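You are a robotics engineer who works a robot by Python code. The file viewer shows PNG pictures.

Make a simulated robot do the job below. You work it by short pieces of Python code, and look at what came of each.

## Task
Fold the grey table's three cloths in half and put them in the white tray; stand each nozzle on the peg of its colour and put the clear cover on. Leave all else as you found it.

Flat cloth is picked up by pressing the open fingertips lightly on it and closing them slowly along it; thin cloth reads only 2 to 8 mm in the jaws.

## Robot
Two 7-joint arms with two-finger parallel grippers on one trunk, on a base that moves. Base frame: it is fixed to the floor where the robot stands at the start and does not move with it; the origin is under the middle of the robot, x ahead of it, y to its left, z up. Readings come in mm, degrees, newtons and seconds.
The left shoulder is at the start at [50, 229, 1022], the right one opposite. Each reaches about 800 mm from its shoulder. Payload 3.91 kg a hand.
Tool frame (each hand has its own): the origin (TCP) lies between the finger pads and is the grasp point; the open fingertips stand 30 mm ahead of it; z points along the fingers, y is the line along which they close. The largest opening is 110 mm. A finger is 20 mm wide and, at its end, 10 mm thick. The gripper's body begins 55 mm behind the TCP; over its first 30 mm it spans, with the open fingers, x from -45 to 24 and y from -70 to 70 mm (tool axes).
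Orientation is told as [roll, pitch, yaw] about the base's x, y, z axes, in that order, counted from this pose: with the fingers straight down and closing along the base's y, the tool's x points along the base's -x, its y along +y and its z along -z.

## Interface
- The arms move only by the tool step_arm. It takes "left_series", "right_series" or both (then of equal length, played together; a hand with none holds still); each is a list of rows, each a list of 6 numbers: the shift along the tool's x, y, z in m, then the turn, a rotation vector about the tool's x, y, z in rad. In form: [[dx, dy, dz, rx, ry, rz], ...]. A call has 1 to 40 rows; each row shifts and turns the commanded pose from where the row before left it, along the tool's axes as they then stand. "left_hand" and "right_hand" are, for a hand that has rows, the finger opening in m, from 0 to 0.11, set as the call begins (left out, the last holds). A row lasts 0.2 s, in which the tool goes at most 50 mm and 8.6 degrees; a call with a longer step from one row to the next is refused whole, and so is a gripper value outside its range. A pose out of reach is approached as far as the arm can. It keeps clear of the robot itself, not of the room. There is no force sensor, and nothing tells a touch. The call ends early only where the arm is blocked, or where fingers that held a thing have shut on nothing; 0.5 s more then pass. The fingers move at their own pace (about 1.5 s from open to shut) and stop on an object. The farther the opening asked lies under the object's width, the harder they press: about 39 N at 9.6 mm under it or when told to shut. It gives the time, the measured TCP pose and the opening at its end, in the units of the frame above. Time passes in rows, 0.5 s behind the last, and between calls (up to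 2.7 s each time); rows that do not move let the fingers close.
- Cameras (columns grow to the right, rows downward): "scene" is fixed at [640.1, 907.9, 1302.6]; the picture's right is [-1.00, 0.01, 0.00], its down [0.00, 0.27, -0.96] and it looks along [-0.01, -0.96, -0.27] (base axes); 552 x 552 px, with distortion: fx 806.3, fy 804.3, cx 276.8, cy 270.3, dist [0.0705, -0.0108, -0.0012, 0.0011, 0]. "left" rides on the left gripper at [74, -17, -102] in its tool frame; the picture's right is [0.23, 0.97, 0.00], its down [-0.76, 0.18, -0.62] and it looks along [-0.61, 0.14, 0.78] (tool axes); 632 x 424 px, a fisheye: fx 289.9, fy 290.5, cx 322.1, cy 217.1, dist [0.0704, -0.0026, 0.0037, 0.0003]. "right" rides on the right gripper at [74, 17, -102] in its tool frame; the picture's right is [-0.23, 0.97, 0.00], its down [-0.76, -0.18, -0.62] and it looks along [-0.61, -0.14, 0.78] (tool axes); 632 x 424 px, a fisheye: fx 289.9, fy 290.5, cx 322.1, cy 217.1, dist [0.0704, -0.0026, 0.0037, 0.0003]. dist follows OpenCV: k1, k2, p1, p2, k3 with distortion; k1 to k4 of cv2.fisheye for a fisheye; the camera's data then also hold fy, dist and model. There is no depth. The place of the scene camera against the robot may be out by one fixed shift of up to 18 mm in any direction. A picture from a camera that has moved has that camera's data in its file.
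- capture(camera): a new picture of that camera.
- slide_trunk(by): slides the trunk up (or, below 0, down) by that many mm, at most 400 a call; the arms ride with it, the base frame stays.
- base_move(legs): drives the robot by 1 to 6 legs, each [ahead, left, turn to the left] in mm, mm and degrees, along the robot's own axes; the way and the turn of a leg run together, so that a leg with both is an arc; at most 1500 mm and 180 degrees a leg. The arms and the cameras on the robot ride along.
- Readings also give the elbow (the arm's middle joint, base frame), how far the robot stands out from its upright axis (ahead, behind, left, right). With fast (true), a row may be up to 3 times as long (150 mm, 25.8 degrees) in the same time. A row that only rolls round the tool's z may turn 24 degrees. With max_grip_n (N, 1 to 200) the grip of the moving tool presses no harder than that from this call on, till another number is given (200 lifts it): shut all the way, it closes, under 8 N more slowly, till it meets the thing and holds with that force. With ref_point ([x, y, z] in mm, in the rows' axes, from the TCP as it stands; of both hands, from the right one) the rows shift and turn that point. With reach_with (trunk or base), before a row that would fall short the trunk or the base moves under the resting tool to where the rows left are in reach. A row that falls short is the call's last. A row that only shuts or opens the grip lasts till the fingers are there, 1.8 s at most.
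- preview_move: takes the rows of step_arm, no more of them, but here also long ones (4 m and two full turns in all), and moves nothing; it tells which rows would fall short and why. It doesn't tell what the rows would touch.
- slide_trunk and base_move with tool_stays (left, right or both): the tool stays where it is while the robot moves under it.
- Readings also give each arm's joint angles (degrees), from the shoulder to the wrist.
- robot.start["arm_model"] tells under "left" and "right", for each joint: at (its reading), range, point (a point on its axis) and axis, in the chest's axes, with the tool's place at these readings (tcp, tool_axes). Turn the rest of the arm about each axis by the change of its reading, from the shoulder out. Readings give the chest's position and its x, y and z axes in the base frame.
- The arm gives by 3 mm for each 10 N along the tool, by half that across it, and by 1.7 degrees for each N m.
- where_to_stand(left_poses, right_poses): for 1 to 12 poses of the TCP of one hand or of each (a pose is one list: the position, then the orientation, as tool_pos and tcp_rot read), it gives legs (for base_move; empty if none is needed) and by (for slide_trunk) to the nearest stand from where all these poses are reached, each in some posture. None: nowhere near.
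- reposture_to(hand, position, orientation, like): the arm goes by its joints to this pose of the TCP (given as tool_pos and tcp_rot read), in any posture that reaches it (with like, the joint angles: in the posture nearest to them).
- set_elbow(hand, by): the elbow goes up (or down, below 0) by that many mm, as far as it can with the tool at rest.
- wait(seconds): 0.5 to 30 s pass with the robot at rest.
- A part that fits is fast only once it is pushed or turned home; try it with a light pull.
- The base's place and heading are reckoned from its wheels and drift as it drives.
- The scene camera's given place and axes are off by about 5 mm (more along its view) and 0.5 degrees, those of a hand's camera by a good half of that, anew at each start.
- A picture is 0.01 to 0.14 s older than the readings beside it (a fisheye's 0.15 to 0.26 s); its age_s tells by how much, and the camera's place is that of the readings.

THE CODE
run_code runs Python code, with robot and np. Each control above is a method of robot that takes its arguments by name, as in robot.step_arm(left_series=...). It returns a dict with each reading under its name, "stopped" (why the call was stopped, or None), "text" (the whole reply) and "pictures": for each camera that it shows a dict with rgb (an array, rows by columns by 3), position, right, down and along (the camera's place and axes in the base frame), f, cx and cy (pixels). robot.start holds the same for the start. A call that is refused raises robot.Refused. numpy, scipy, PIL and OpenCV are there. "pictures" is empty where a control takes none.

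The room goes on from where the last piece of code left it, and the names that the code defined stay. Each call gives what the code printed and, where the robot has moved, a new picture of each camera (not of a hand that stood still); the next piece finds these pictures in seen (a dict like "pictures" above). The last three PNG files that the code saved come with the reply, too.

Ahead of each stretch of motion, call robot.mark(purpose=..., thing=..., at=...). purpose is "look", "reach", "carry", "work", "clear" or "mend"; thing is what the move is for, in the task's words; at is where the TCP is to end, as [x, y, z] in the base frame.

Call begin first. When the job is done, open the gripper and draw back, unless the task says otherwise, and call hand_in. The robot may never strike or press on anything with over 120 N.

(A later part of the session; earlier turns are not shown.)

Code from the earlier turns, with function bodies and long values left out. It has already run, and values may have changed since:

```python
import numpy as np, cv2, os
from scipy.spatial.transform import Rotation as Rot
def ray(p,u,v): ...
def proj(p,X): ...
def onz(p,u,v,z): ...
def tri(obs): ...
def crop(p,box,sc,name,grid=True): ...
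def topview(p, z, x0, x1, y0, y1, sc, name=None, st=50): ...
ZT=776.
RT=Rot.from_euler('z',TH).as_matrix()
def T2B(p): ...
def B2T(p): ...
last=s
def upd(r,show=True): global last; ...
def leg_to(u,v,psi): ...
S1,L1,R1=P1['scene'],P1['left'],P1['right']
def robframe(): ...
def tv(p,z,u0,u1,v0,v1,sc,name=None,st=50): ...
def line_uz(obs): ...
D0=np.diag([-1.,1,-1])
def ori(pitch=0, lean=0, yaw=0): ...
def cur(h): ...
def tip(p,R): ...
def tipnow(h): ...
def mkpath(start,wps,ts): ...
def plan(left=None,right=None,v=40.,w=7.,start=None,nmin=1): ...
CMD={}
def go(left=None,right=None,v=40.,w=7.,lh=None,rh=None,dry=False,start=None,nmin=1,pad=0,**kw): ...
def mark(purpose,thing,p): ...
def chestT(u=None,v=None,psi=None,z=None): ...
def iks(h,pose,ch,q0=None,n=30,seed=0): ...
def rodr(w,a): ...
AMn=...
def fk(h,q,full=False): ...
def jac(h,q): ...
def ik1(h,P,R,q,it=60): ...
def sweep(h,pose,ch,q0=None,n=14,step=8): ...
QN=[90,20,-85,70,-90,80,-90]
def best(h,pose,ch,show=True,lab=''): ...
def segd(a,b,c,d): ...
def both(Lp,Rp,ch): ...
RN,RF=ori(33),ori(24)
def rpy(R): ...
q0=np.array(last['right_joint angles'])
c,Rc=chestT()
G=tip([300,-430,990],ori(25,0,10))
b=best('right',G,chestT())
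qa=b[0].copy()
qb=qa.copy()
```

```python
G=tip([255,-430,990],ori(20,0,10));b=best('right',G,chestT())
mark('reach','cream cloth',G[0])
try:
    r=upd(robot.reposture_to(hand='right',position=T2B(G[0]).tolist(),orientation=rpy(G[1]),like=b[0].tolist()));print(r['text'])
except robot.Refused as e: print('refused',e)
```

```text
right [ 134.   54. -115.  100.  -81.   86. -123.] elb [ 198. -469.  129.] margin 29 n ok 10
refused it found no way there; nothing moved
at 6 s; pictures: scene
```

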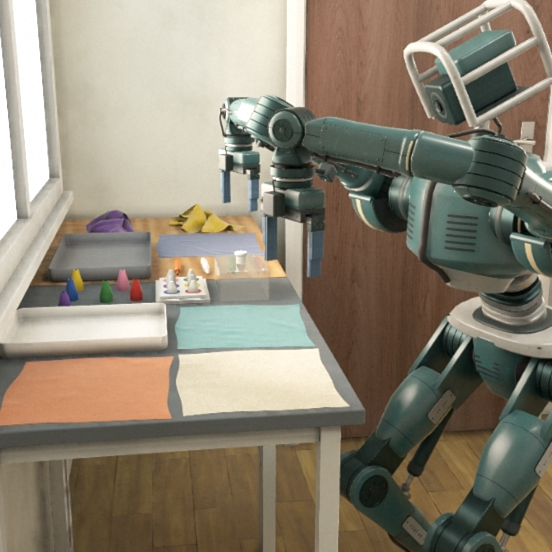

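```python
from scipy.optimize import minimize
c,Rc=chestT();goal=tip([226,-133,806],RF);st0=cur('right');rg=AMn['right']['rg']
def jpath(qa,qb,n=11):
    o=[fk('right',qa+(qb-qa)*t,True) for t in np.linspace(0,1,n)]
    return np.array([c+Rc@x[0] for x in o]),np.array([c+Rc@x[2][3] for x in o]),[Rc@x[1] for x in o]
def dev(P):
    a,b=P[0],P[-1];t=np.clip((P-a)@(b-a)/max((b-a)@(b-a),1),0,1);return np.linalg.norm(P-a-t[:,None]*(b-a),axis=1).max()
ang=lambda A,B:np.degrees(np.arccos(np.clip((np.trace(A.T@B)-1)/2,-1,1)))
def cost(x,direct):
    qa=q0 if direct else x[:7];qb=x[7:];P,E,R=jpath(qa,qb,9)
    L=np.linalg.norm(P[0]-st0[0])+np.linalg.norm(np.diff(P,axis=0),axis=1).sum()+np.linalg.norm(P[-1]-goal[0])+3*(ang(R[0],st0[1])+ang(R[-1],goal[1])+sum(ang(a,b) for a,b in zip(R,R[1:])))
    pen=max(0,dev(P)-175)+max(0,min(P[0,2],P[-1,2])-30-P[:,2].min())+max(0,P[:,0].max()-440)+max(0,980-P[:,2].min())+max(0,1000-E[:,2].min())+max(0,P[:,1].max()+330)
    return L+20*pen
res={}
for direct in (True,False):
  for flip in (True,False):
    lo=np.r_[[40,0,45,15,20,20,0],[40,0,-130,15,-40,-105,-160] if flip else [40,0,-130,15,-150,25,-160]]
    hi=np.r_[[160,100,130,130,150,105,160],[160,100,-35,130,140,-25,160] if flip else [160,100,-35,130,-20,105,160]]
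    x0=np.clip(np.r_[q0,[110,35,-70,50,70,-50,65] if flip else [110,35,-70,50,-90,50,-100]],lo+1,hi-1)
    r_=minimize(cost,x0,args=(direct,),bounds=list(zip(lo,hi)),method='SLSQP',options=dict(maxiter=80,eps=1e-2))
    qa=q0 if direct else r_.x[:7];qb=r_.x[7:];P,E,R=jpath(qa,qb,7);res[direct,flip]=(qa,qb)
    print(direct,flip,round(r_.fun),qa.round(),qb.round(),'dev',round(dev(P)))
    for p,e,rr in zip(P,E,R):print('   ',p.round(),e.round(),rr[:,2])
```

```text
True True 3077 [118.   2.  82. 108.  61.  88.  68.] [160.  75. -35.  27. 128. -25.  72.] dev 178
    [ 114. -765.  980.] [  70. -466. 1171.] [ 0. -0. -1.]
    [ 106. -936. 1128.] [  67. -538. 1201.] [ 0.3 -0.6 -0.8]
    [   22. -1046.  1297.] [  52. -609. 1216.] [ 0.1 -0.9 -0.3]
    [  -60. -1082.  1441.] [  29. -676. 1214.] [-0.1 -1.   0.2]
    [  -75. -1086.  1526.] [   3. -735. 1196.] [-0.2 -0.8  0.6]
    [  -19. -1108.  1529.] [ -21. -784. 1162.] [-0.  -0.6  0.8]
    [   66. -1152.  1439.] [ -41. -820. 1114.] [ 0.2 -0.5  0.9]
True False 2059 [118.   2.  82. 108.  61.  88.  68.] [160.  95. -35. 105. -20. 105. -75.] dev 174
    [ 114. -765.  980.] [  70. -466. 1171.] [ 0. -0. -1.]
    [ -28. -847. 1037.] [  71. -555. 1197.] [-0.1 -0.  -1. ]
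    [-178. -849. 1070.] [  53. -643. 1203.] [-0.3  0.1 -1. ]
    [-285. -792. 1103.] [  24. -721. 1186.] [-0.3  0.4 -0.8]
    [-321. -722. 1150.] [ -10. -785. 1146.] [-0.3  0.7 -0.6]
    [-289. -684. 1203.] [ -42. -829. 1086.] [-0.1  0.9 -0.4]
    [-208. -697. 1232.] [ -68. -848. 1013.] [ 0.2  1.  -0.1]
False True 2582 [107.  35.  55.  15.  31.  84.  73.] [115.  66. -36.  15.  92. -32.  51.] dev 83
    [ 323. -914. 1173.] [ 106. -631. 1104.] [-0.3 -1.  -0.1]
    [ 345. -964. 1225.] [  97. -656. 1108.] [-0.  -1.   0.1]
    [ 368. -993. 1273.] [  87. -679. 1110.] [ 0.2 -0.9  0.3]
    [  393. -1001.  1305.] [  77. -701. 1110.] [ 0.4 -0.8  0.4]
    [ 417. -994. 1314.] [  66. -722. 1108.] [ 0.7 -0.6  0.5]
    [ 434. -977. 1295.] [  54. -741. 1103.] [ 0.8 -0.4  0.4]
    [ 440. -958. 1251.] [  41. -760. 1095.] [ 1.  -0.1  0.3]
False False 1302 [112.   0.  45. 130.  43. 105.  34.] [121.   8. -35. 130. -20. 105. -24.] dev 79
    [ -56. -705. 1054.] [  74. -449. 1150.] [ 0. -0. -1.]
    [-104. -689. 1089.] [  71. -454. 1160.] [-0.  -0.1 -1. ]
    [-150. -658. 1114.] [  68. -459. 1169.] [-0.1 -0.1 -1. ]
    [-188. -615. 1127.] [  65. -463. 1177.] [-0.1 -0.1 -1. ]
    [-215. -564. 1128.] [  62. -467. 1184.] [-0.1 -0.1 -1. ]
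    [-228. -509. 1116.] [  60. -471. 1190.] [-0.1 -0.1 -1. ]
    [-225. -455. 1096.] [  58. -476. 1195.] [ 0.  -0.1 -1. ]
at 6 s; pictures: none, as the robot has not moved
```

```python
def cost2(x):
    qa=x[:7];qb=x[7:];P,E,R=jpath(qa,qb,9)
    L=np.linalg.norm(P[0]-st0[0])+np.linalg.norm(np.diff(P,axis=0),axis=1).sum()+np.linalg.norm(P[-1]-goal[0])+3*(ang(R[0],st0[1])+ang(R[-1],goal[1])+sum(ang(a,b) for a,b in zip(R,R[1:])))
    pen=max(0,dev(P)-175)+max(0,min(P[0,2],P[-1,2])-35-P[:,2].min())+max(0,P[:,0].max()-420)+max(0,990-P[:,2].min())+max(0,975-E[:,2].min())+max(0,P[:,1].max()+330)+max(0,60-P[:,0].min())
    return L+8*pen
rs=np.random.RandomState(1);sol=[]
for flip in (True,False):
    lo=np.r_[[40,-5,55,20,20,25,0],[40,0,-130,20,-40,-105,-160] if flip else [40,0,-130,20,-150,25,-160]]
    hi=np.r_[[160,100,130,110,150,105,160],[160,100,-50,100,140,-30,160] if flip else [160,100,-50,100,-20,105,160]]
    for k in range(3):
        x0=np.clip(np.r_[[95,10,70,40,80,60,70],[100,40,-70,40,80,-60,65] if flip else [100,40,-70,40,-90,60,-100]]+rs.randn(14)*8*(k>0),lo+1,hi-1)
        r_=minimize(cost2,x0,bounds=list(zip(lo,hi)),method='SLSQP',options=dict(maxiter=120,eps=1e-2))
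        sol.append((r_.fun,flip,r_.x))
sol.sort(key=lambda a:a[0])
for f,flip,x in sol[:4]:
    P,E,R=jpath(x[:7],x[7:],7);print(round(f),flip,x[:7].round(),x[7:].round(),'dev',round(dev(P)))
    for p,e,rr in zip(P,E,R):print('   ',p.round(),e.round(),rr[:,2])
```

```text
1824 False [ 78.  17.  55.  80.  20. 105.  37.] [ 80.  37. -50.  77. -20. 105. -82.] dev 175
    [  76. -793. 1114.] [ 120. -530.  975.] [-1.  -0.3 -0.1]
    [  68. -737. 1205.] [ 122. -544.  982.] [-1.  -0.2 -0. ]
    [  61. -653. 1264.] [ 123. -556.  987.] [-1.  -0.1  0.1]
    [  60. -555. 1283.] [ 123. -568.  990.] [-1.   0.   0.1]
    [  67. -458. 1260.] [ 123. -580.  992.] [-1.   0.2  0.1]
    [  80. -379. 1198.] [ 122. -593.  992.] [-1.   0.3 -0. ]
    [  97. -330. 1106.] [ 120. -606.  991.] [-0.9  0.3 -0.2]
1825 False [ 78.  18.  55.  80.  20. 105.  40.] [ 80.  38. -50.  78. -20. 105. -78.] dev 175
    [  76. -795. 1115.] [ 120. -533.  975.] [-1.  -0.3 -0.1]
    [  68. -739. 1205.] [ 122. -546.  982.] [-1.  -0.2 -0. ]
    [  61. -654. 1264.] [ 123. -559.  987.] [-1.  -0.1  0.1]
    [  60. -556. 1282.] [ 123. -570.  990.] [-1.   0.   0.1]
    [  67. -459. 1259.] [ 123. -582.  991.] [-1.   0.2  0.1]
    [  79. -380. 1196.] [ 121. -595.  991.] [-1.   0.3 -0. ]
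    [  95. -332. 1104.] [ 120. -608.  990.] [-0.9  0.3 -0.2]
1825 False [ 78.  17.  55.  80.  20. 105.  39.] [ 81.  37. -50.  77. -20. 105. -80.] dev 175
    [  78. -792. 1114.] [ 120. -529.  975.] [-1.  -0.3 -0.1]
    [  69. -736. 1205.] [ 122. -542.  982.] [-1.  -0.2 -0. ]
    [  61. -652. 1264.] [ 123. -555.  988.] [-1.  -0.1  0.1]
    [  60. -554. 1284.] [ 123. -567.  992.] [-1.   0.   0.1]
    [  66. -458. 1262.] [ 123. -579.  994.] [-1.   0.2  0.1]
    [  80. -379. 1200.] [ 122. -592.  994.] [-1.   0.3 -0. ]
    [  98. -330. 1109.] [ 120. -606.  993.] [-0.9  0.3 -0.2]
2643 True [95. 49. 55. 20. 33. 27. 65.] [116.  75. -50.  21.  86. -49.  53.] dev 110
    [  397. -1048.  1143.] [  92. -697. 1050.] [ 0.4 -0.9  0.2]
    [  400. -1049.  1211.] [  81. -715. 1064.] [ 0.5 -0.8  0.3]
    [  404. -1038.  1257.] [  69. -731. 1074.] [ 0.6 -0.6  0.4]
    [  411. -1019.  1277.] [  56. -747. 1080.] [ 0.8 -0.5  0.4]
    [  418. -1001.  1269.] [  43. -761. 1082.] [ 0.9 -0.3  0.3]
    [ 421. -985. 1234.] [  30. -776. 1081.] [ 1.  -0.1  0.2]
    [ 414. -975. 1176.] [  18. -789. 1076.] [ 1.  -0.  -0.1]
at 6 s; pictures: none, as the robot has not moved
```

```python
def cost3(x):
    qa=x[:7];qb=x[7:];P,E,R=jpath(qa,qb,9)
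    L=np.linalg.norm(P[0]-st0[0])+np.linalg.norm(np.diff(P,axis=0),axis=1).sum()+np.linalg.norm(P[-1]-goal[0])+3*(ang(R[0],st0[1])+ang(R[-1],goal[1])+sum(ang(a,b) for a,b in zip(R,R[1:])))
    pen=max(0,dev(P)-178)+max(0,min(P[0,2],P[-1,2])-35-P[:,2].min())+max(0,P[:,0].max()-450)+max(0,980-P[:,2].min())+max(0,965-E[:,2].min())+max(0,P[:,1].max()+330)
    return L+6*pen
sol=[]
lo=np.r_[[40,-5,55,22,20,25,0],[40,0,-130,22,20,-105,-60]];hi=np.r_[[160,100,130,110,150,105,160],[160,100,-50,100,140,-25,160]]
for k in range(6):
    x0=np.clip(np.r_[[85,40,70,30,80,40,70],[85,55,-60,30,80,-40,65]]+rs.randn(14)*10*(k>0),lo+1,hi-1)
    r_=minimize(cost3,x0,bounds=list(zip(lo,hi)),method='SLSQP',options=dict(maxiter=150,eps=1e-2));sol.append((r_.fun,r_.x))
sol.sort(key=lambda a:a[0])
for f,x in sol[:3]:
    P,E,R=jpath(x[:7],x[7:],7);print(round(f),x[:7].round(),x[7:].round(),'dev',round(dev(P)))
    for p,e,rr in zip(P,E,R):print('   ',p.round(),e.round(),rr[:,2],rr[:,0])
```

```text
2473 [78. 38. 55. 22. 20. 67. 38.] [ 90.  78. -50.  22. 140. -25. -36.] dev 47
    [ 365. -943. 1077.] [ 112. -640.  986.] [-0.1 -0.9  0.4] [0.8 0.1 0.5]
    [ 387. -984. 1119.] [ 104. -670. 1002.] [ 0.1 -0.9  0.4] [0.9 0.3 0.4]
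    [  411. -1007.  1154.] [  93. -698. 1015.] [ 0.3 -0.9  0.4] [0.9 0.4 0.2]
    [  433. -1015.  1175.] [  78. -724. 1025.] [ 0.6 -0.7  0.4] [ 0.8  0.6 -0.1]
    [  447. -1013.  1177.] [  61. -749. 1032.] [ 0.7 -0.6  0.3] [ 0.7  0.7 -0.3]
    [  449. -1008.  1162.] [  41. -773. 1035.] [ 0.9 -0.4  0.3] [ 0.5  0.7 -0.5]
    [  434. -1005.  1133.] [  17. -795. 1035.] [ 1.  -0.2  0.2] [ 0.3  0.7 -0.7]
2492 [72. 42. 55. 22. 20. 46. 84.] [ 80.  85. -50.  25. 140. -44.   8.] dev 78
    [ 405. -985. 1040.] [ 101. -666.  965.] [ 0.2 -0.9  0.4] [0.3 0.4 0.8]
    [  421. -1015.  1084.] [  91. -696.  982.] [ 0.4 -0.8  0.4] [0.4 0.5 0.8]
    [  437. -1026.  1117.] [  77. -724.  996.] [ 0.6 -0.7  0.3] [0.4 0.7 0.6]
    [  448. -1023.  1134.] [  60. -750. 1008.] [ 0.8 -0.6  0.3] [0.4 0.8 0.4]
    [  449. -1012.  1130.] [  39. -775. 1017.] [ 0.9 -0.3  0.2] [0.3 0.9 0.2]
    [  435. -1001.  1109.] [  15. -797. 1024.] [ 1.  -0.1  0.1] [ 0.1  1.  -0. ]
    [ 401. -995. 1078.] [ -12. -818. 1028.] [1.  0.1 0. ] [-0.1  1.  -0.1]
2525 [84. 29. 55. 28. 20. 62. 81.] [104.  73. -50.  28. 139. -25.   7.] dev 41
    [ 402. -878. 1123.] [ 123. -591. 1008.] [ 0.  -0.9  0.3] [0.1 0.3 0.9]
    [ 416. -916. 1188.] [ 118. -625. 1028.] [ 0.2 -0.9  0.4] [0.1 0.4 0.9]
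    [ 430. -935. 1245.] [ 108. -659. 1045.] [ 0.4 -0.8  0.4] [0.2 0.5 0.8]
    [ 441. -939. 1286.] [  94. -691. 1057.] [ 0.6 -0.7  0.5] [0.2 0.7 0.7]
    [ 449. -933. 1302.] [  77. -722. 1063.] [ 0.7 -0.5  0.5] [0.2 0.9 0.5]
    [ 449. -927. 1294.] [  56. -751. 1065.] [ 0.8 -0.2  0.5] [0.1 1.  0.2]
    [ 438. -926. 1263.] [  33. -778. 1060.] [ 0.9 -0.   0.4] [0. 1. 0.]
at 6 s; pictures: none, as the robot has not moved
```

```python
def seglen(P,R): return np.linalg.norm(np.diff(P,axis=0),axis=1).sum()+3*sum(ang(a,b) for a,b in zip(R,R[1:]))
def segpen(P,E):
    return max(0,dev(P)-165)+max(0,min(P[0,2],P[-1,2])-30-P[:,2].min())+max(0,P[:,0].max()-460)+max(0,945-P[:,2].min())+max(0,975-E[:,2].min())+max(0,P[:,1].max()+300)+max(0,100-P[:,0].min())
def cost4(x):
    P,E,R=jpath(q0,x[:7],7);P2,E2,R2=jpath(x[:7],x[7:],7)
    return seglen(P,R)+seglen(P2,R2)+np.linalg.norm(P2[-1]-goal[0])+3*ang(R2[-1],goal[1])+6*(segpen(P,E)+segpen(P2,E2))
sol=[]
for flip in (True,False):
  lo=np.r_[[40,0,-60,15,0 if flip else -100,-60 if flip else 15,-120],[40,5,-130,40,20 if flip else -150,-100 if flip else 40,-140]];hi=np.r_[[160,100,60,90,140,60 if flip else 100,160],[160,100,-70,100,140 if flip else -30,-40 if flip else 100,160]]
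  for k in range(3):
    x0=np.r_[[85,45,0,30,80,-5,70],[115,35,-105,85,90,-80,70]] if flip else np.r_[[85,45,0,30,-20,60,-20],[115,35,-105,85,-90,80,-110]]
    x0=np.clip(x0+rs.randn(14)*10*(k>0),lo+1,hi-1)
    r_=minimize(cost4,x0,bounds=list(zip(lo,hi)),method='SLSQP',options=dict(maxiter=150,eps=1e-2));sol.append((r_.fun,r_.x))
sol.sort(key=lambda a:a[0])
print([round(f) for f,x in sol])
for f,x in sol[:4]:
    print(round(f),x[:7].round(),x[7:].round())
    for qa,qb in((q0,x[:7]),(x[:7],x[7:])):
        P,E,R=jpath(qa,qb,5);print('  dev',round(dev(P)))
        for p,e,rr in zip(P,E,R):print('   ',p.round(),e.round(),rr[:,2],rr[:,0])
```

```text
[2149, 2153, 2352, 2577, 2577, 2792]
2149 [ 78.   9.  17.  64.  21. 100.  25.] [ 83.  42. -70.  75. -30. 100. -86.]
  dev 121
    [ 114. -765.  980.] [  70. -466. 1171.] [ 0. -0. -1.] [-0.9 -0.4 -0. ]
    [ 101. -807. 1062.] [  91. -466. 1125.] [-0.2 -0.3 -0.9] [-0.7 -0.5  0.4]
    [ 106. -794. 1157.] [ 105. -467. 1077.] [-0.5 -0.6 -0.6] [-0.5 -0.4  0.8]
    [ 137. -722. 1233.] [ 112. -471. 1027.] [-0.7 -0.7 -0.2] [-0.1 -0.1  1. ]
    [ 187. -604. 1254.] [ 110. -477.  975.] [-0.7 -0.6  0.3] [0.3 0.2 0.9]
  dev 165
    [ 187. -604. 1254.] [ 110. -477.  975.] [-0.7 -0.6  0.3] [0.3 0.2 0.9]
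    [ 128. -493. 1299.] [ 119. -513.  985.] [-0.9 -0.2  0.4] [0.4 0.1 0.9]
    [ 101. -379. 1255.] [ 123. -549.  992.] [-1.   0.2  0.3] [0.3 0.  1. ]
    [ 110. -308. 1142.] [ 123. -588.  996.] [-0.9  0.4 -0. ] [-0.  0.  1.]
    [ 138. -312.  992.] [ 117. -628.  999.] [-0.8  0.4 -0.4] [-0.4  0.1  0.9]
2153 [ 78.   9.  21.  62.  15. 100.  32.] [ 85.  42. -70.  76. -30. 100. -74.]
  dev 121
    [ 114. -765.  980.] [  70. -466. 1171.] [ 0. -0. -1.] [-0.9 -0.4 -0. ]
    [ 101. -805. 1060.] [  91. -465. 1125.] [-0.3 -0.3 -0.9] [-0.7 -0.5  0.4]
    [ 107. -793. 1154.] [ 105. -466. 1077.] [-0.5 -0.6 -0.6] [-0.5 -0.4  0.8]
    [ 140. -721. 1231.] [ 111. -469. 1026.] [-0.7 -0.7 -0.1] [-0.1 -0.1  1. ]
    [ 195. -601. 1252.] [ 109. -476.  975.] [-0.7 -0.6  0.4] [0.3 0.3 0.9]
  dev 165
    [ 195. -601. 1252.] [ 109. -476.  975.] [-0.7 -0.6  0.4] [0.3 0.3 0.9]
    [ 132. -492. 1302.] [ 119. -511.  987.] [-0.9 -0.2  0.4] [0.4 0.2 0.9]
    [ 100. -379. 1262.] [ 124. -548.  997.] [-1.   0.2  0.2] [0.3 0.2 1. ]
    [ 105. -308. 1152.] [ 123. -586. 1003.] [-0.9  0.4 -0.1] [-0.   0.2  1. ]
    [ 130. -310. 1006.] [ 117. -627. 1007.] [-0.8  0.4 -0.4] [-0.3  0.2  0.9]
2352 [ 77.  31.  11.  45.  23. 100. -19.] [  97.   39.  -70.   70.  -58.  100. -108.]
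  dev 146
    [ 114. -765.  980.] [  70. -466. 1171.] [ 0. -0. -1.] [-0.9 -0.4 -0. ]
    [ 101. -836. 1070.] [ 100. -493. 1124.] [-0.3 -0.4 -0.9] [-0.6 -0.6  0.5]
    [ 109. -844. 1176.] [ 118. -523. 1075.] [-0.6 -0.6 -0.5] [-0.1 -0.6  0.8]
    [ 159. -788. 1252.] [ 125. -556. 1026.] [-0.8 -0.6  0.1] [ 0.4 -0.4  0.8]
    [ 247. -699. 1250.] [ 121. -591.  982.] [-0.7 -0.4  0.6] [ 0.7 -0.5  0.5]
  dev 166
    [ 247. -699. 1250.] [ 121. -591.  982.] [-0.7 -0.4  0.6] [ 0.7 -0.5  0.5]
    [ 202. -539. 1305.] [ 123. -593. 1005.] [-0.8  0.2  0.6] [ 0.4 -0.5  0.7]
    [ 174. -394. 1262.] [ 123. -597. 1026.] [-0.8  0.6  0.2] [-0.1 -0.4  0.9]
    [ 176. -311. 1154.] [ 121. -603. 1044.] [-0.7  0.7 -0.3] [-0.6 -0.2  0.8]
    [ 207. -305. 1031.] [ 118. -611. 1059.] [-0.4  0.5 -0.8] [-0.9 -0.   0.4]
2577 [ 60.  66.  60.  15.  97. -60.   3.] [104.  55. -70.  41.  67. -93.   8.]
  dev 120
    [ 114. -765.  980.] [  70. -466. 1171.] [ 0. -0. -1.] [-0.9 -0.4 -0. ]
    [ 198. -969. 1033.] [ 115. -538. 1096.] [ 0.  -0.8 -0.6] [-0.6 -0.5  0.6]
    [  304. -1060.  1123.] [ 119. -620. 1026.] [ 0.3 -1.   0.1] [-0.3 -0.   1. ]
    [  392. -1041.  1137.] [  87. -704.  981.] [ 0.7 -0.5  0.5] [-0.1  0.6  0.8]
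    [ 389. -993. 1070.] [  33. -777.  976.] [0.8 0.  0.6] [-0.3  0.9  0.3]
  dev 54
    [ 389. -993. 1070.] [  33. -777.  976.] [0.8 0.  0.6] [-0.3  0.9  0.3]
    [ 439. -866. 1091.] [  55. -755.  997.] [0.9 0.5 0.2] [-0.5  0.9 -0.1]
    [ 460. -753. 1082.] [  72. -733. 1021.] [ 0.7  0.6 -0.2] [-0.7  0.6 -0.4]
    [ 455. -686. 1054.] [  83. -713. 1048.] [ 0.6  0.5 -0.7] [-0.8  0.3 -0.5]
    [ 436. -675. 1032.] [  88. -697. 1077.] [ 0.4  0.  -0.9] [-0.9  0.  -0.4]
at 6 s; pictures: none, as the robot has not moved
```

```python
qM=np.array([79,33,5,44,18,95,-22.]);qB=np.array([99,44,-72,68,-62,95,-110.])
okk=True
for qa,qb in((q0,qM),(qM,qB)):
    P,E,R=jpath(qa,qb,7);print('  dev',round(dev(P)));okk&=dev(P)<190 and E[:,2].min()>975 and P[:,0].max()<400
    for p,e,rr in zip(P,E,R):print('   ',p.round(),e.round(),rr[:,2],rr[:,0])
def rep(h,q):
    c,Rc=chestT();P,R=fk(h,q);P=c+Rc@P;R=Rc@R
    return upd(robot.reposture_to(hand=h,position=T2B(P).tolist(),orientation=rpy(R),like=[float(x) for x in q]))
if okk:
    mark('reach','cream cloth',goal[0])
    try:
        rep('right',qM);rep('right',qB)
    except robot.Refused as e: print('refused',e)
```

```text
dev 173
    [ 114. -765.  980.] [  70. -466. 1171.] [ 0. -0. -1.] [-0.9 -0.4 -0. ]
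    [  99. -825. 1044.] [  91. -486. 1142.] [-0.2 -0.3 -0.9] [-0.7 -0.6  0.3]
    [  89. -854. 1123.] [ 107. -507. 1111.] [-0.4 -0.5 -0.8] [-0.5 -0.6  0.6]
    [  95. -848. 1206.] [ 118. -529. 1080.] [-0.6 -0.7 -0.4] [-0.1 -0.5  0.9]
    [ 126. -807. 1273.] [ 124. -552. 1049.] [-0.7 -0.7 -0. ] [ 0.3 -0.4  0.9]
    [ 182. -742. 1305.] [ 124. -576. 1020.] [-0.8 -0.5  0.4] [ 0.6 -0.4  0.7]
    [ 254. -671. 1286.] [ 121. -600.  992.] [-0.6 -0.2  0.7] [ 0.7 -0.5  0.5]
  dev 158
    [ 254. -671. 1286.] [ 121. -600.  992.] [-0.6 -0.2  0.7] [ 0.7 -0.5  0.5]
    [ 227. -568. 1318.] [ 121. -605. 1007.] [-0.7  0.2  0.7] [ 0.5 -0.5  0.7]
    [ 209. -469. 1307.] [ 121. -610. 1022.] [-0.7  0.5  0.5] [ 0.2 -0.5  0.8]
    [ 203. -390. 1261.] [ 120. -616. 1034.] [-0.7  0.7  0.2] [-0.2 -0.4  0.9]
    [ 211. -340. 1191.] [ 118. -623. 1046.] [-0.6  0.8 -0.2] [-0.5 -0.1  0.9]
    [ 231. -323. 1112.] [ 115. -631. 1056.] [-0.4  0.7 -0.5] [-0.8  0.   0.6]
    [ 259. -339. 1036.] [ 112. -640. 1065.] [-0.2  0.5 -0.8] [-0.9  0.1  0.3]
t 10.2 stopped None base [226.3, -627.0, 34.2] chest [225.6, -630.5, 1021.8]
  left T [  84.4 -132.9  997.7] rot [0.3, 0.1, 34.2] w 109.9 q [113.7, 15.3, -94.0, 77.6, -68.1, 97.4, -117.0] elb [-163.4   29.1 1143. ]
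  right T [ 254.7 -671.  1286.3] rot [147.9, 30.1, 155.0] w 109.9 q [109.6, 11.1, 101.3, 44.0, -81.3, 114.9, 10.1] elb [ 104.5 -506.5 1118.9]
t 15.7 stopped None base [226.3, -627.0, 34.2] chest [225.5, -630.5, 1021.6]
  left T [  84.3 -132.7  997.5] rot [0.3, 0.1, 34.2] w 109.9 q [113.7, 15.3, -94.0, 77.6, -68.1, 97.4, -117.0] elb [-163.4   29.1 1143. ]
  right T [ 259.4 -339.2 1035.7] rot [31.1, 18.6, 2.0] w 109.9 q [99.6, 44.1, -73.2, 68.1, -61.4, 94.6, -110.2] elb [ 110.9 -640.6 1067. ]
at 16 s; pictures: scene, right
```

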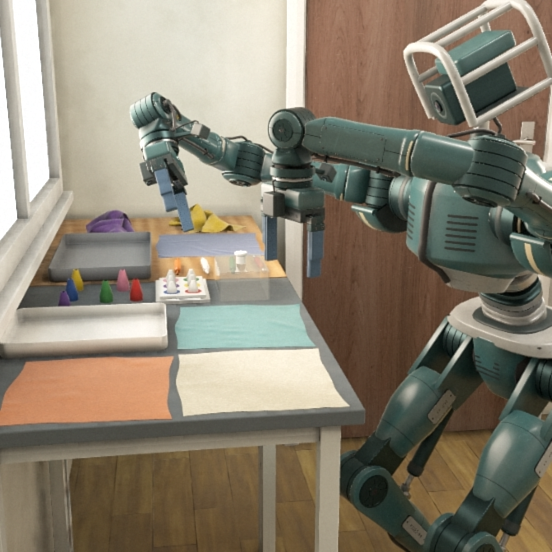

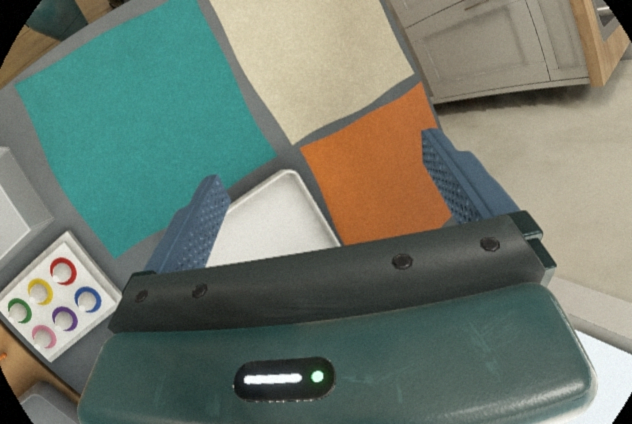

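```python
R2=seen['right'];tv(R2,ZT,-50,550,-750,50,1.6,'a.png')
Lw=[tip([70,-133,870],ori(24,0,6)),tip([68,-133,803],RN)]
Rw=[tip([232,-170,875],ori(18,-6,0)),tip([228,-133,803],RF)]
rows,_=plan(Lw,Rw);t=robot.preview_move(**rows)['text'];print(t)
if 'every row' in t:
    mark('reach','cream cloth',Rw[-1][0]);go(Lw,Rw,lh=56,rh=56)
```

```text
every row is in reach
t 18.4 stopped None base [226.3, -627.0, 34.2] chest [225.6, -630.5, 1021.9]
  left T [  51.2 -132.7  827.4] rot [-0.1, -33.0, 8.2] w 55.9 q [99.3, 33.8, -107.1, 120.7, -121.5, 61.8, -108.3] elb [-217.2  108.2 1059.9]
  right T [ 215.4 -132.6  831.3] rot [0.0, -24.1, 7.9] w 55.4 q [94.1, 4.4, -100.4, 64.7, -106.3, 81.5, -91.0] elb [  94.4 -428.4 1039.9]
   err left [-0.4  0.3 -0.8] [-0.1 -0.   0.1] tip [  67.6 -132.7  802.2]
   err right [-0.4  0.4  0.9] [-0.  -0.1 -0.1] tip [ 227.7 -132.6  803.9]
at 18 s; pictures: scene, right, left, a.png
```

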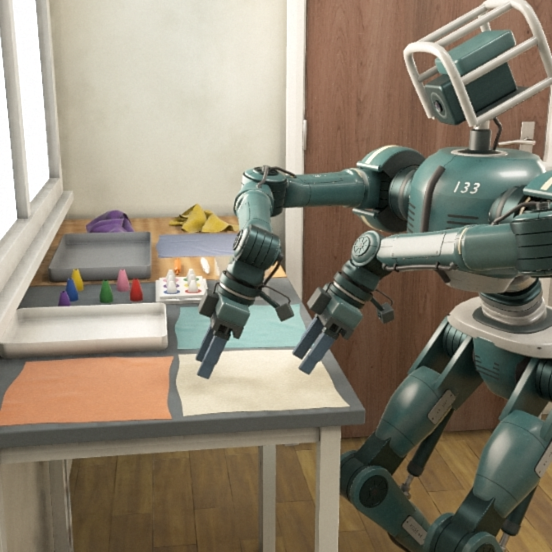

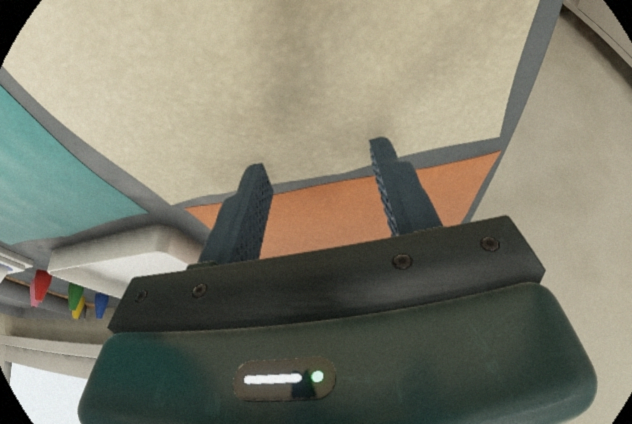

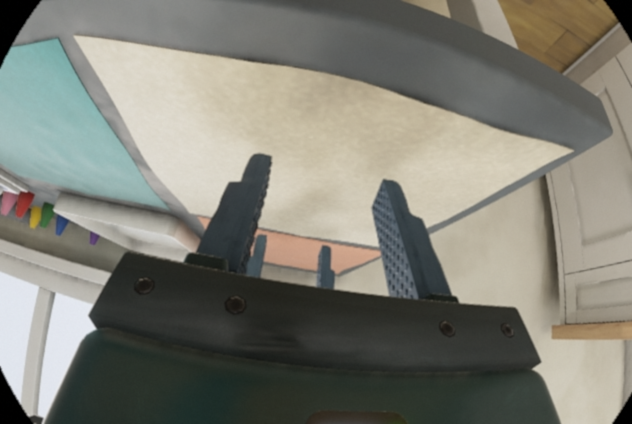

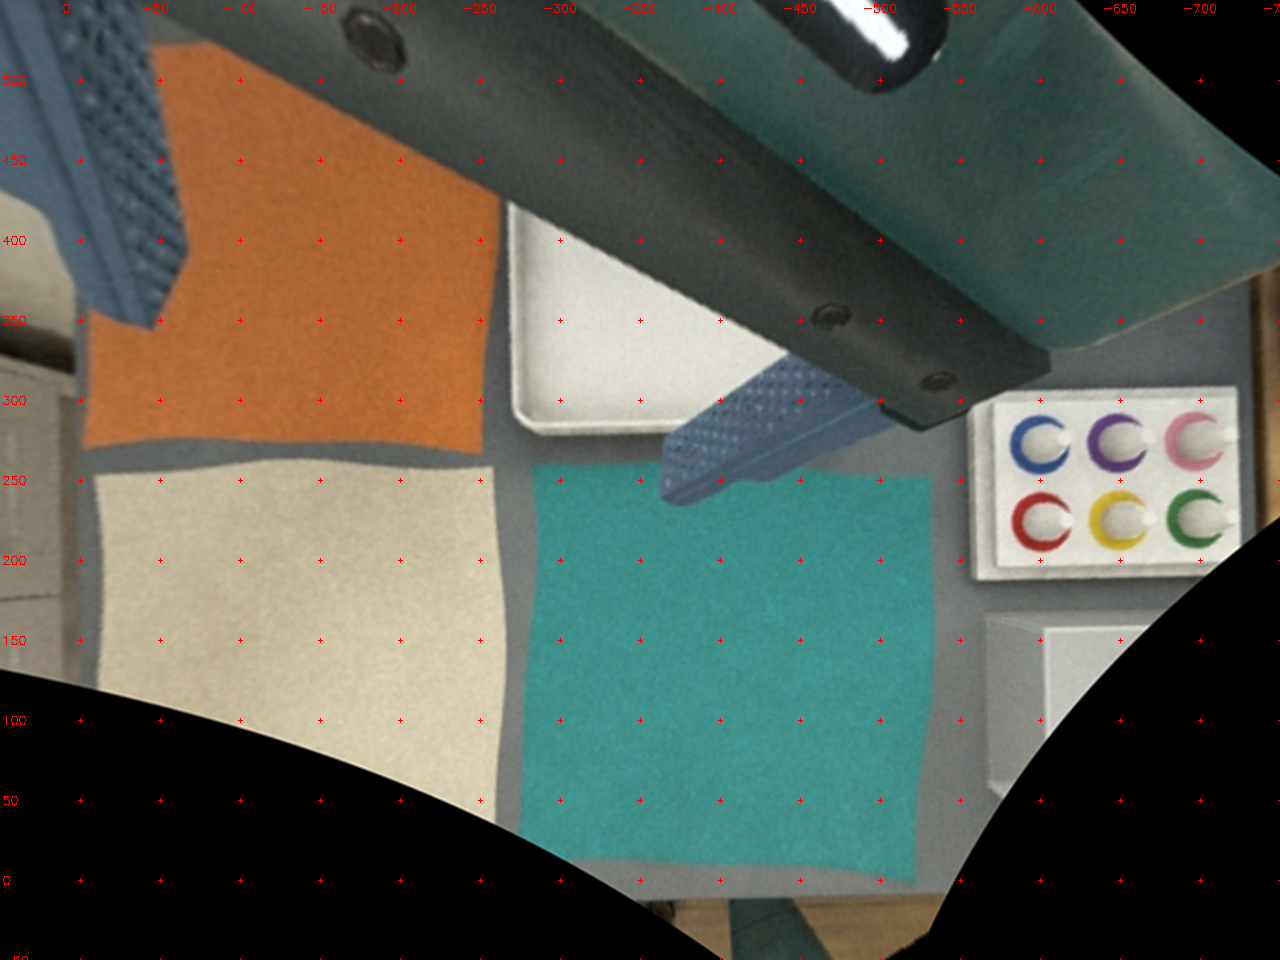

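```python
L3,R3=seen['left'],seen['right']
tv(L3,ZT+1,-40,320,-320,40,2.5,'a.png');tv(R3,ZT+1,-40,320,-320,40,2.5,'b.png')
def T3(obs):
    X,e=tri(obs);return B2T(X),e
print('L near-left',T3([(L3,574,151),(L1,446,114)]))
print('R far-left',T3([(R3,500,137),(R2,415,75)]),'far-right',T3([(R3,171,205),(R2,293,147)]))
print('orange near-left',T3([(R3,502,151),(R2,420,82)]),'near-right',T3([(R3,184,208),(R2,299,149)]))
for nm,p in(('L',L3),('R',R3)):
    h='left' if nm=='L' else 'right';P,R=cur(h);w=last[h+'_gripper_width']/2
    print(nm,[proj(p,T2B(P+R@np.array([10,sg*w,30])))[0] for sg in(-1,1)])
```

```text
L near-left (array([ 10.2,  -5.8, 782.1]), [0.9, 0.9])
R far-left (array([256.4, -13.9, 779.9]), [0.9, 0.9]) far-right (array([ 261.1, -258.7,  777.9]), [0.5, 0.5])
orange near-left (array([270.7,  -9.1, 780.8]), [0.0, 0.0]) near-right (array([ 268.4, -252.1,  777.7]), [0.3, 0.3])
L [array([271.9, 147. ]), array([378.4, 169.3])]
R [array([267.3, 166.9]), array([372.9, 144.8])]
at 18 s; pictures: a.png, b.png
```

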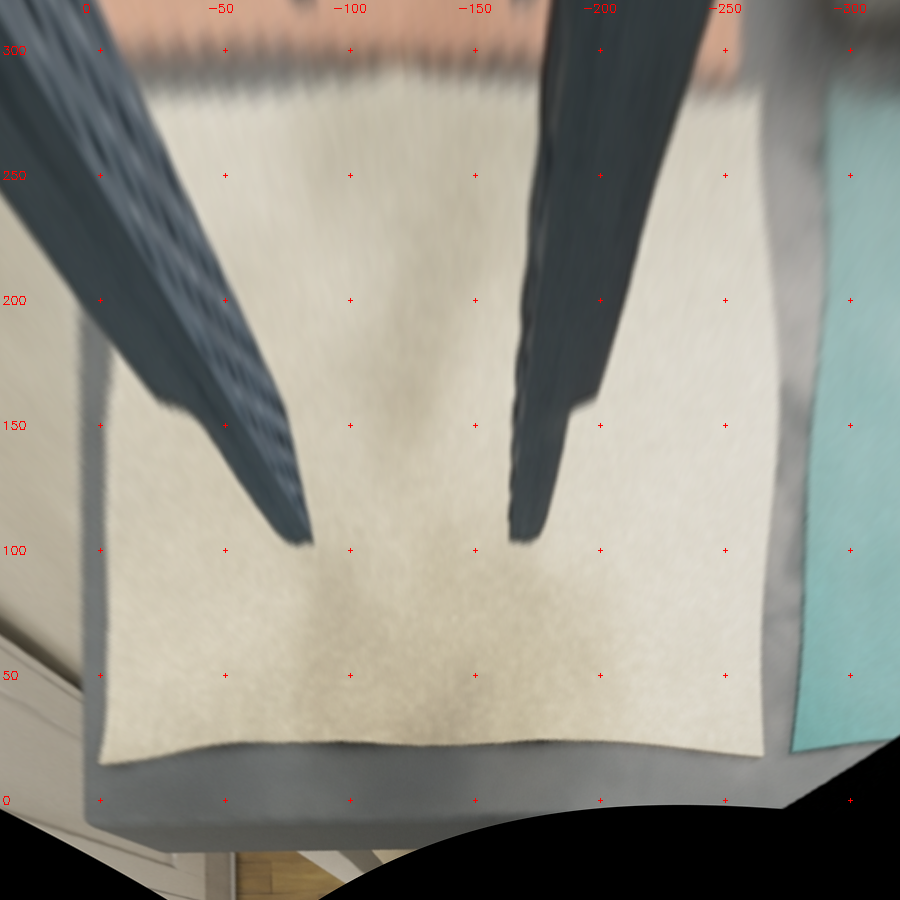

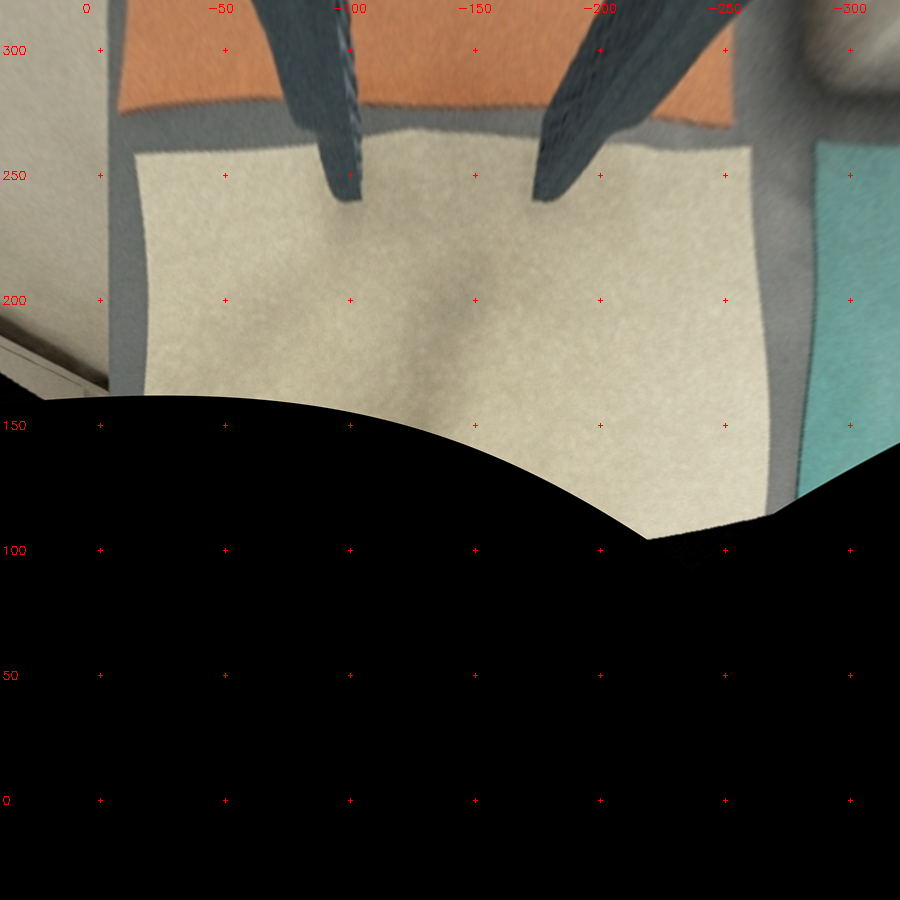

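```python
go([tip([63,-134.5,784],RN)],[tip([223,-138,780.5],RF)],v=10)
```

```text
t 19.9 stopped None base [226.3, -627.0, 34.2] chest [225.2, -630.7, 1022.0]
  left T [  47.  -135.1  809.7] rot [-0.1, -33.0, 8.2] w 55.9 q [97.1, 33.6, -108.3, 121.1, -125.1, 61.5, -106.4] elb [-215.   108.1 1048.9]
  right T [ 212.  -137.5  812.2] rot [0.3, -24.5, 7.8] w 55.4 q [92.5, 5.4, -101.6, 67.0, -108.0, 79.9, -88.8] elb [  97.7 -432.8 1032.1]
   err left [ 0.3 -0.6  0.5] [-0.1 -0.   0.1] tip [  63.3 -135.   784.5]
   err right [1.2 0.5 4.3] [ 0.3 -0.5 -0.1] tip [ 224.5 -137.4  784.9]
at 20 s; pictures: scene, right, left
```

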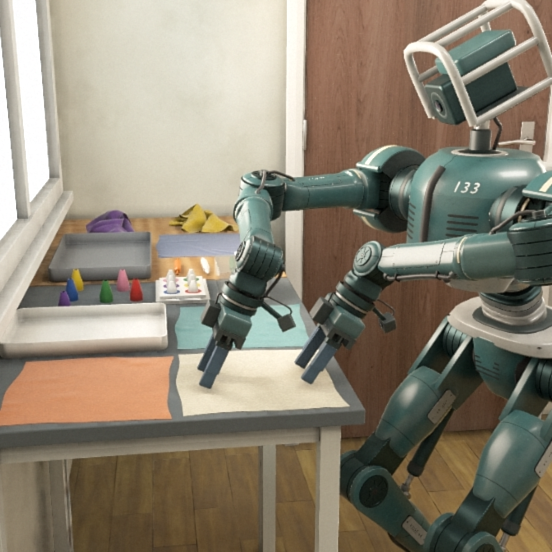

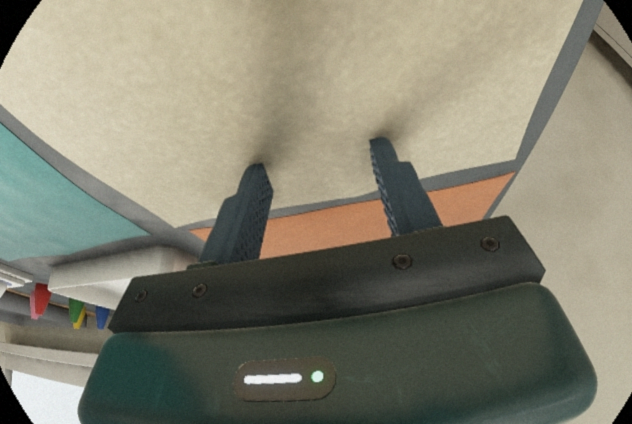

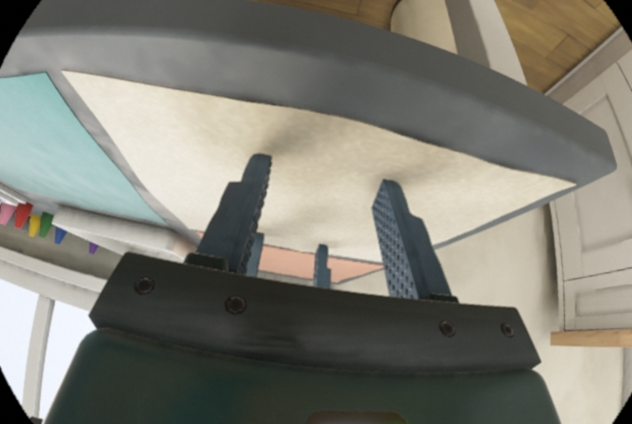

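```python
go([tip([63,-134.5,781],RN)],None,v=10,start={'left':CMD['left']})
```

```text
t 20.4 stopped None base [226.3, -627.0, 34.2] chest [225.0, -630.8, 1022.0]
  left T [  46.7 -134.9  809.2] rot [0.0, -33.3, 8.1] w 55.9 q [96.9, 33.5, -108.3, 121.1, -125.6, 61.5, -106.2] elb [-215.   108.1 1047.8]
  right T [ 211.9 -137.7  812.2] rot [0.3, -24.6, 7.9] w 55.4 q [92.5, 5.4, -101.6, 67.0, -108.1, 79.9, -88.7] elb [  97.7 -432.8 1032.1]
   err left [ 0.  -0.4  3. ] [ 0.  -0.3  0.1] tip [  63.1 -134.9  784.1]
at 20 s; pictures: scene
```

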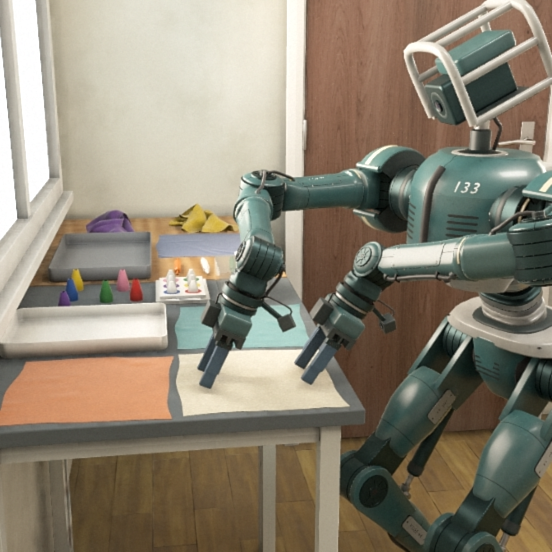

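```python
Z=[0.]*6
mark('work','cream cloth',CMD['right'][0])
r=upd(robot.step_arm(left_series=[Z],right_series=[Z],left_hand=0,right_hand=0,max_grip_n=30))
```

```text
t 22.5 stopped None base [226.3, -627.0, 34.2] chest [224.9, -630.8, 1022.0]
  left T [  47.  -135.   809.2] rot [0.1, -33.2, 7.6] w 2.1 q [96.9, 33.6, -108.3, 121.0, -125.4, 61.3, -106.8] elb [-215.   108.1 1047.8]
  right T [ 210.9 -138.   812. ] rot [0.0, -24.1, 8.1] w 2.1 q [92.5, 5.3, -101.5, 66.9, -107.6, 80.2, -89.1] elb [  97.9 -432.8 1031. ]
at 23 s; pictures: scene, right, left
```

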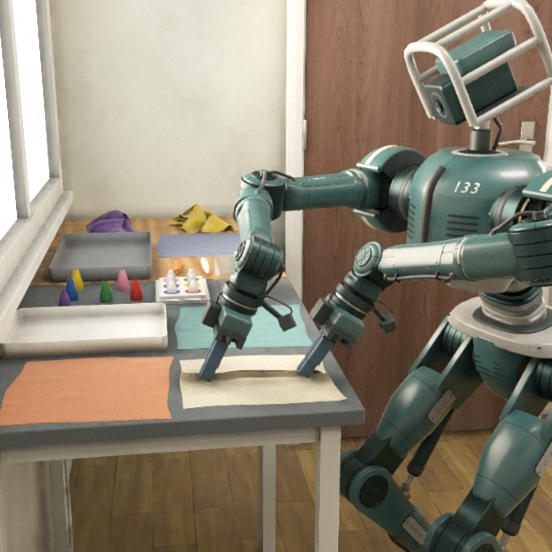

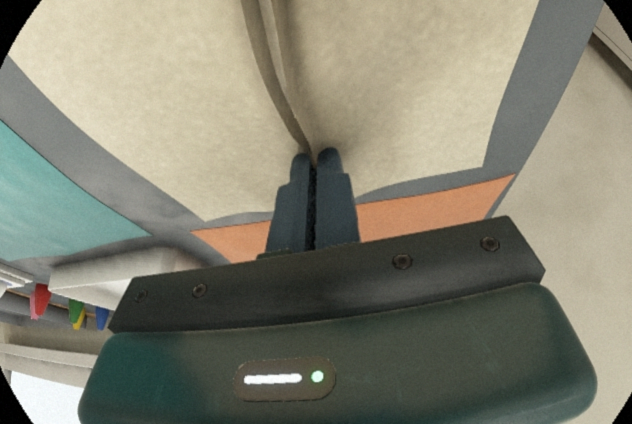

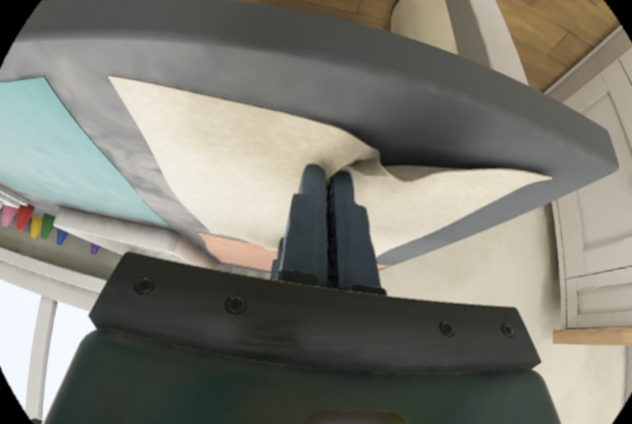

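```python
mark('work','cream cloth',[210,-138,950])
go([tip([64,-136,930],RN)],[tip([222,-137,930],RF)],v=22,start=dict(CMD))
crop(seen['scene'],(130,220,400,430),5,'a.png')
```

```text
t 24.7 stopped None base [226.3, -627.0, 34.2] chest [225.7, -630.5, 1022.8]
  left T [  48.3 -136.4  956.4] rot [-0.1, -32.9, 7.8] w 2.1 q [112.7, 34.9, -96.1, 118.9, -99.1, 70.0, -118.0] elb [-236.9  104.  1122.9]
  right T [ 210.5 -137.9  957.3] rot [-0.1, -23.8, 8.2] w 2.1 q [105.3, 4.6, -94.2, 63.0, -98.8, 91.8, -97.0] elb [  86.6 -433.2 1103. ]
   err left [ 0.6 -0.4  1.2] [-0.1  0.1 -0.3] tip [  64.6 -136.6  931.2]
   err right [ 0.7 -0.9 -0.1] [-0.1  0.2  0.2] tip [ 222.6 -137.9  929.9]
at 25 s; pictures: scene, right, left, a.png
```

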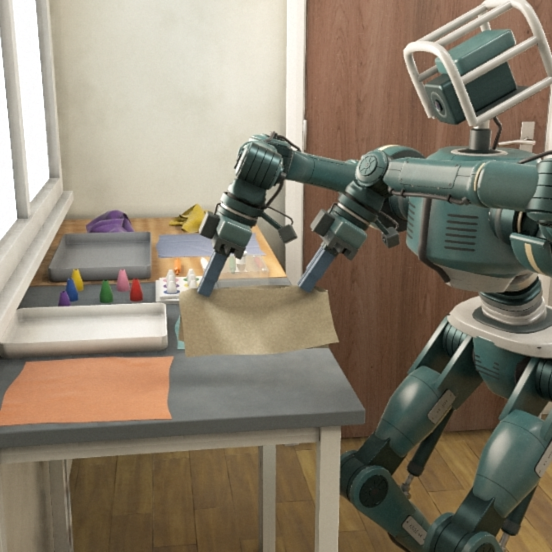

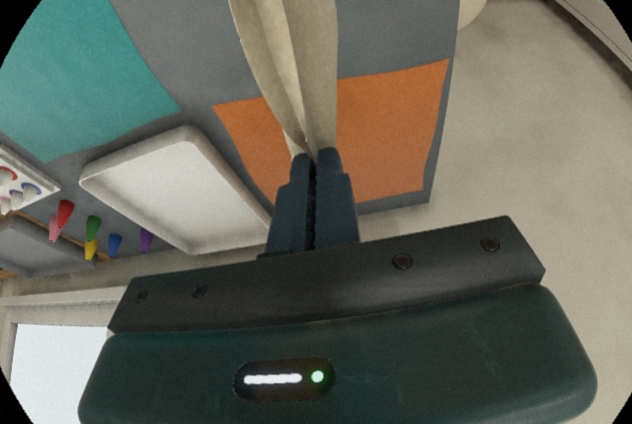

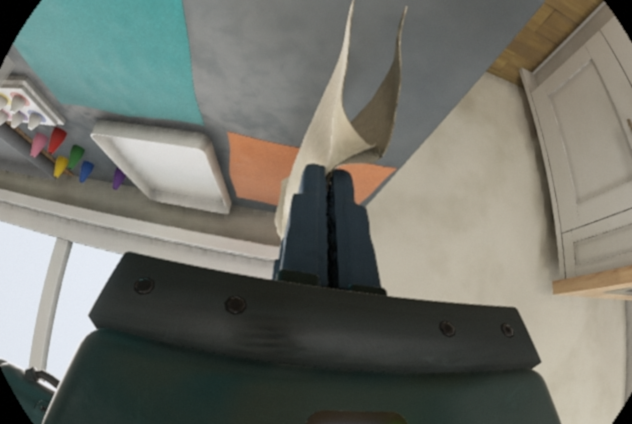

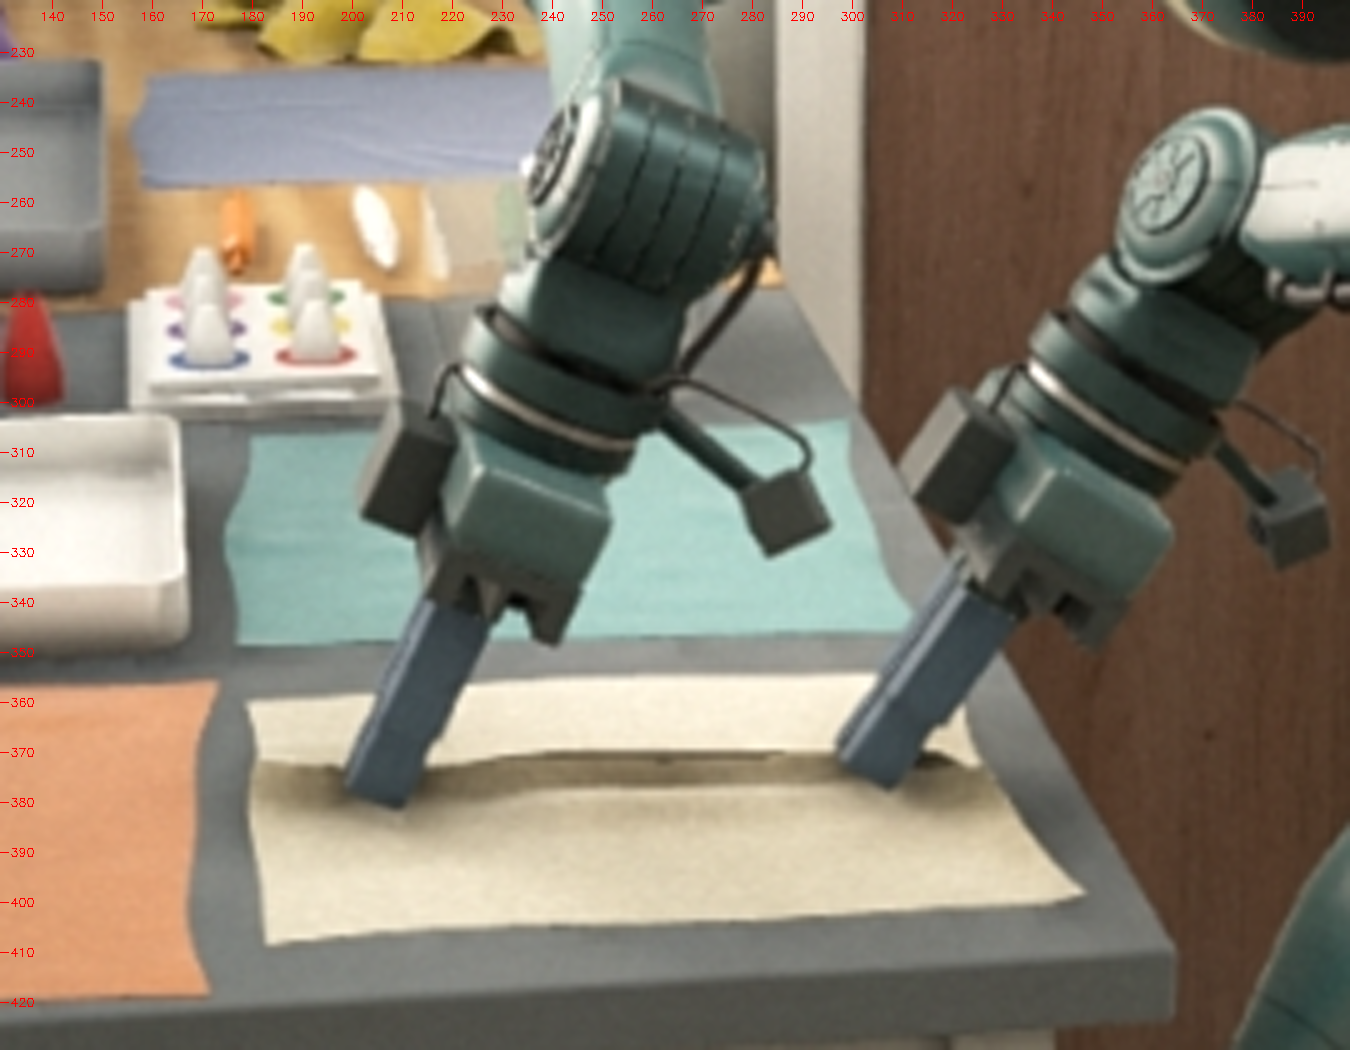

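```python
S4,L4,R4=seen['scene'],seen['left'],seen['right']
crop(S4,(160,250,360,370),7,'a.png');crop(L4,(220,0,440,260),5,'b.png');crop(R4,(200,0,400,220),5,'c.png')
def onv(p,u,v,vv):
    o,d=ray(p,u,v);o=B2T(o);d=d@RT;return o+d*(vv-o[1])/d[1]
def onu(p,u,v,uu):
    o,d=ray(p,u,v);o=B2T(o);d=d@RT;return o+d*(uu-o[0])/d[0]
for uv in [(180,290),(187,356),(340,342),(329,290),(260,287),(260,354)]: print(uv,onv(S4,*uv,-125))
print(onu(L4,353,0,15),onu(L4,406,7,15))
```

```text
(180, 290) [ 268.2 -125.   938.1]
(187, 356) [ 260.5 -125.   827.5]
(340, 342) [  11.1 -125.   837.8]
(329, 290) [  31.  -125.   927.7]
(260, 287) [ 142.5 -125.   937.6]
(260, 354) [ 143.1 -125.   824.2]
[  15.  -139.8  847.3] [  15.  -108.6  836.9]
at 25 s; pictures: a.png, b.png, c.png
```

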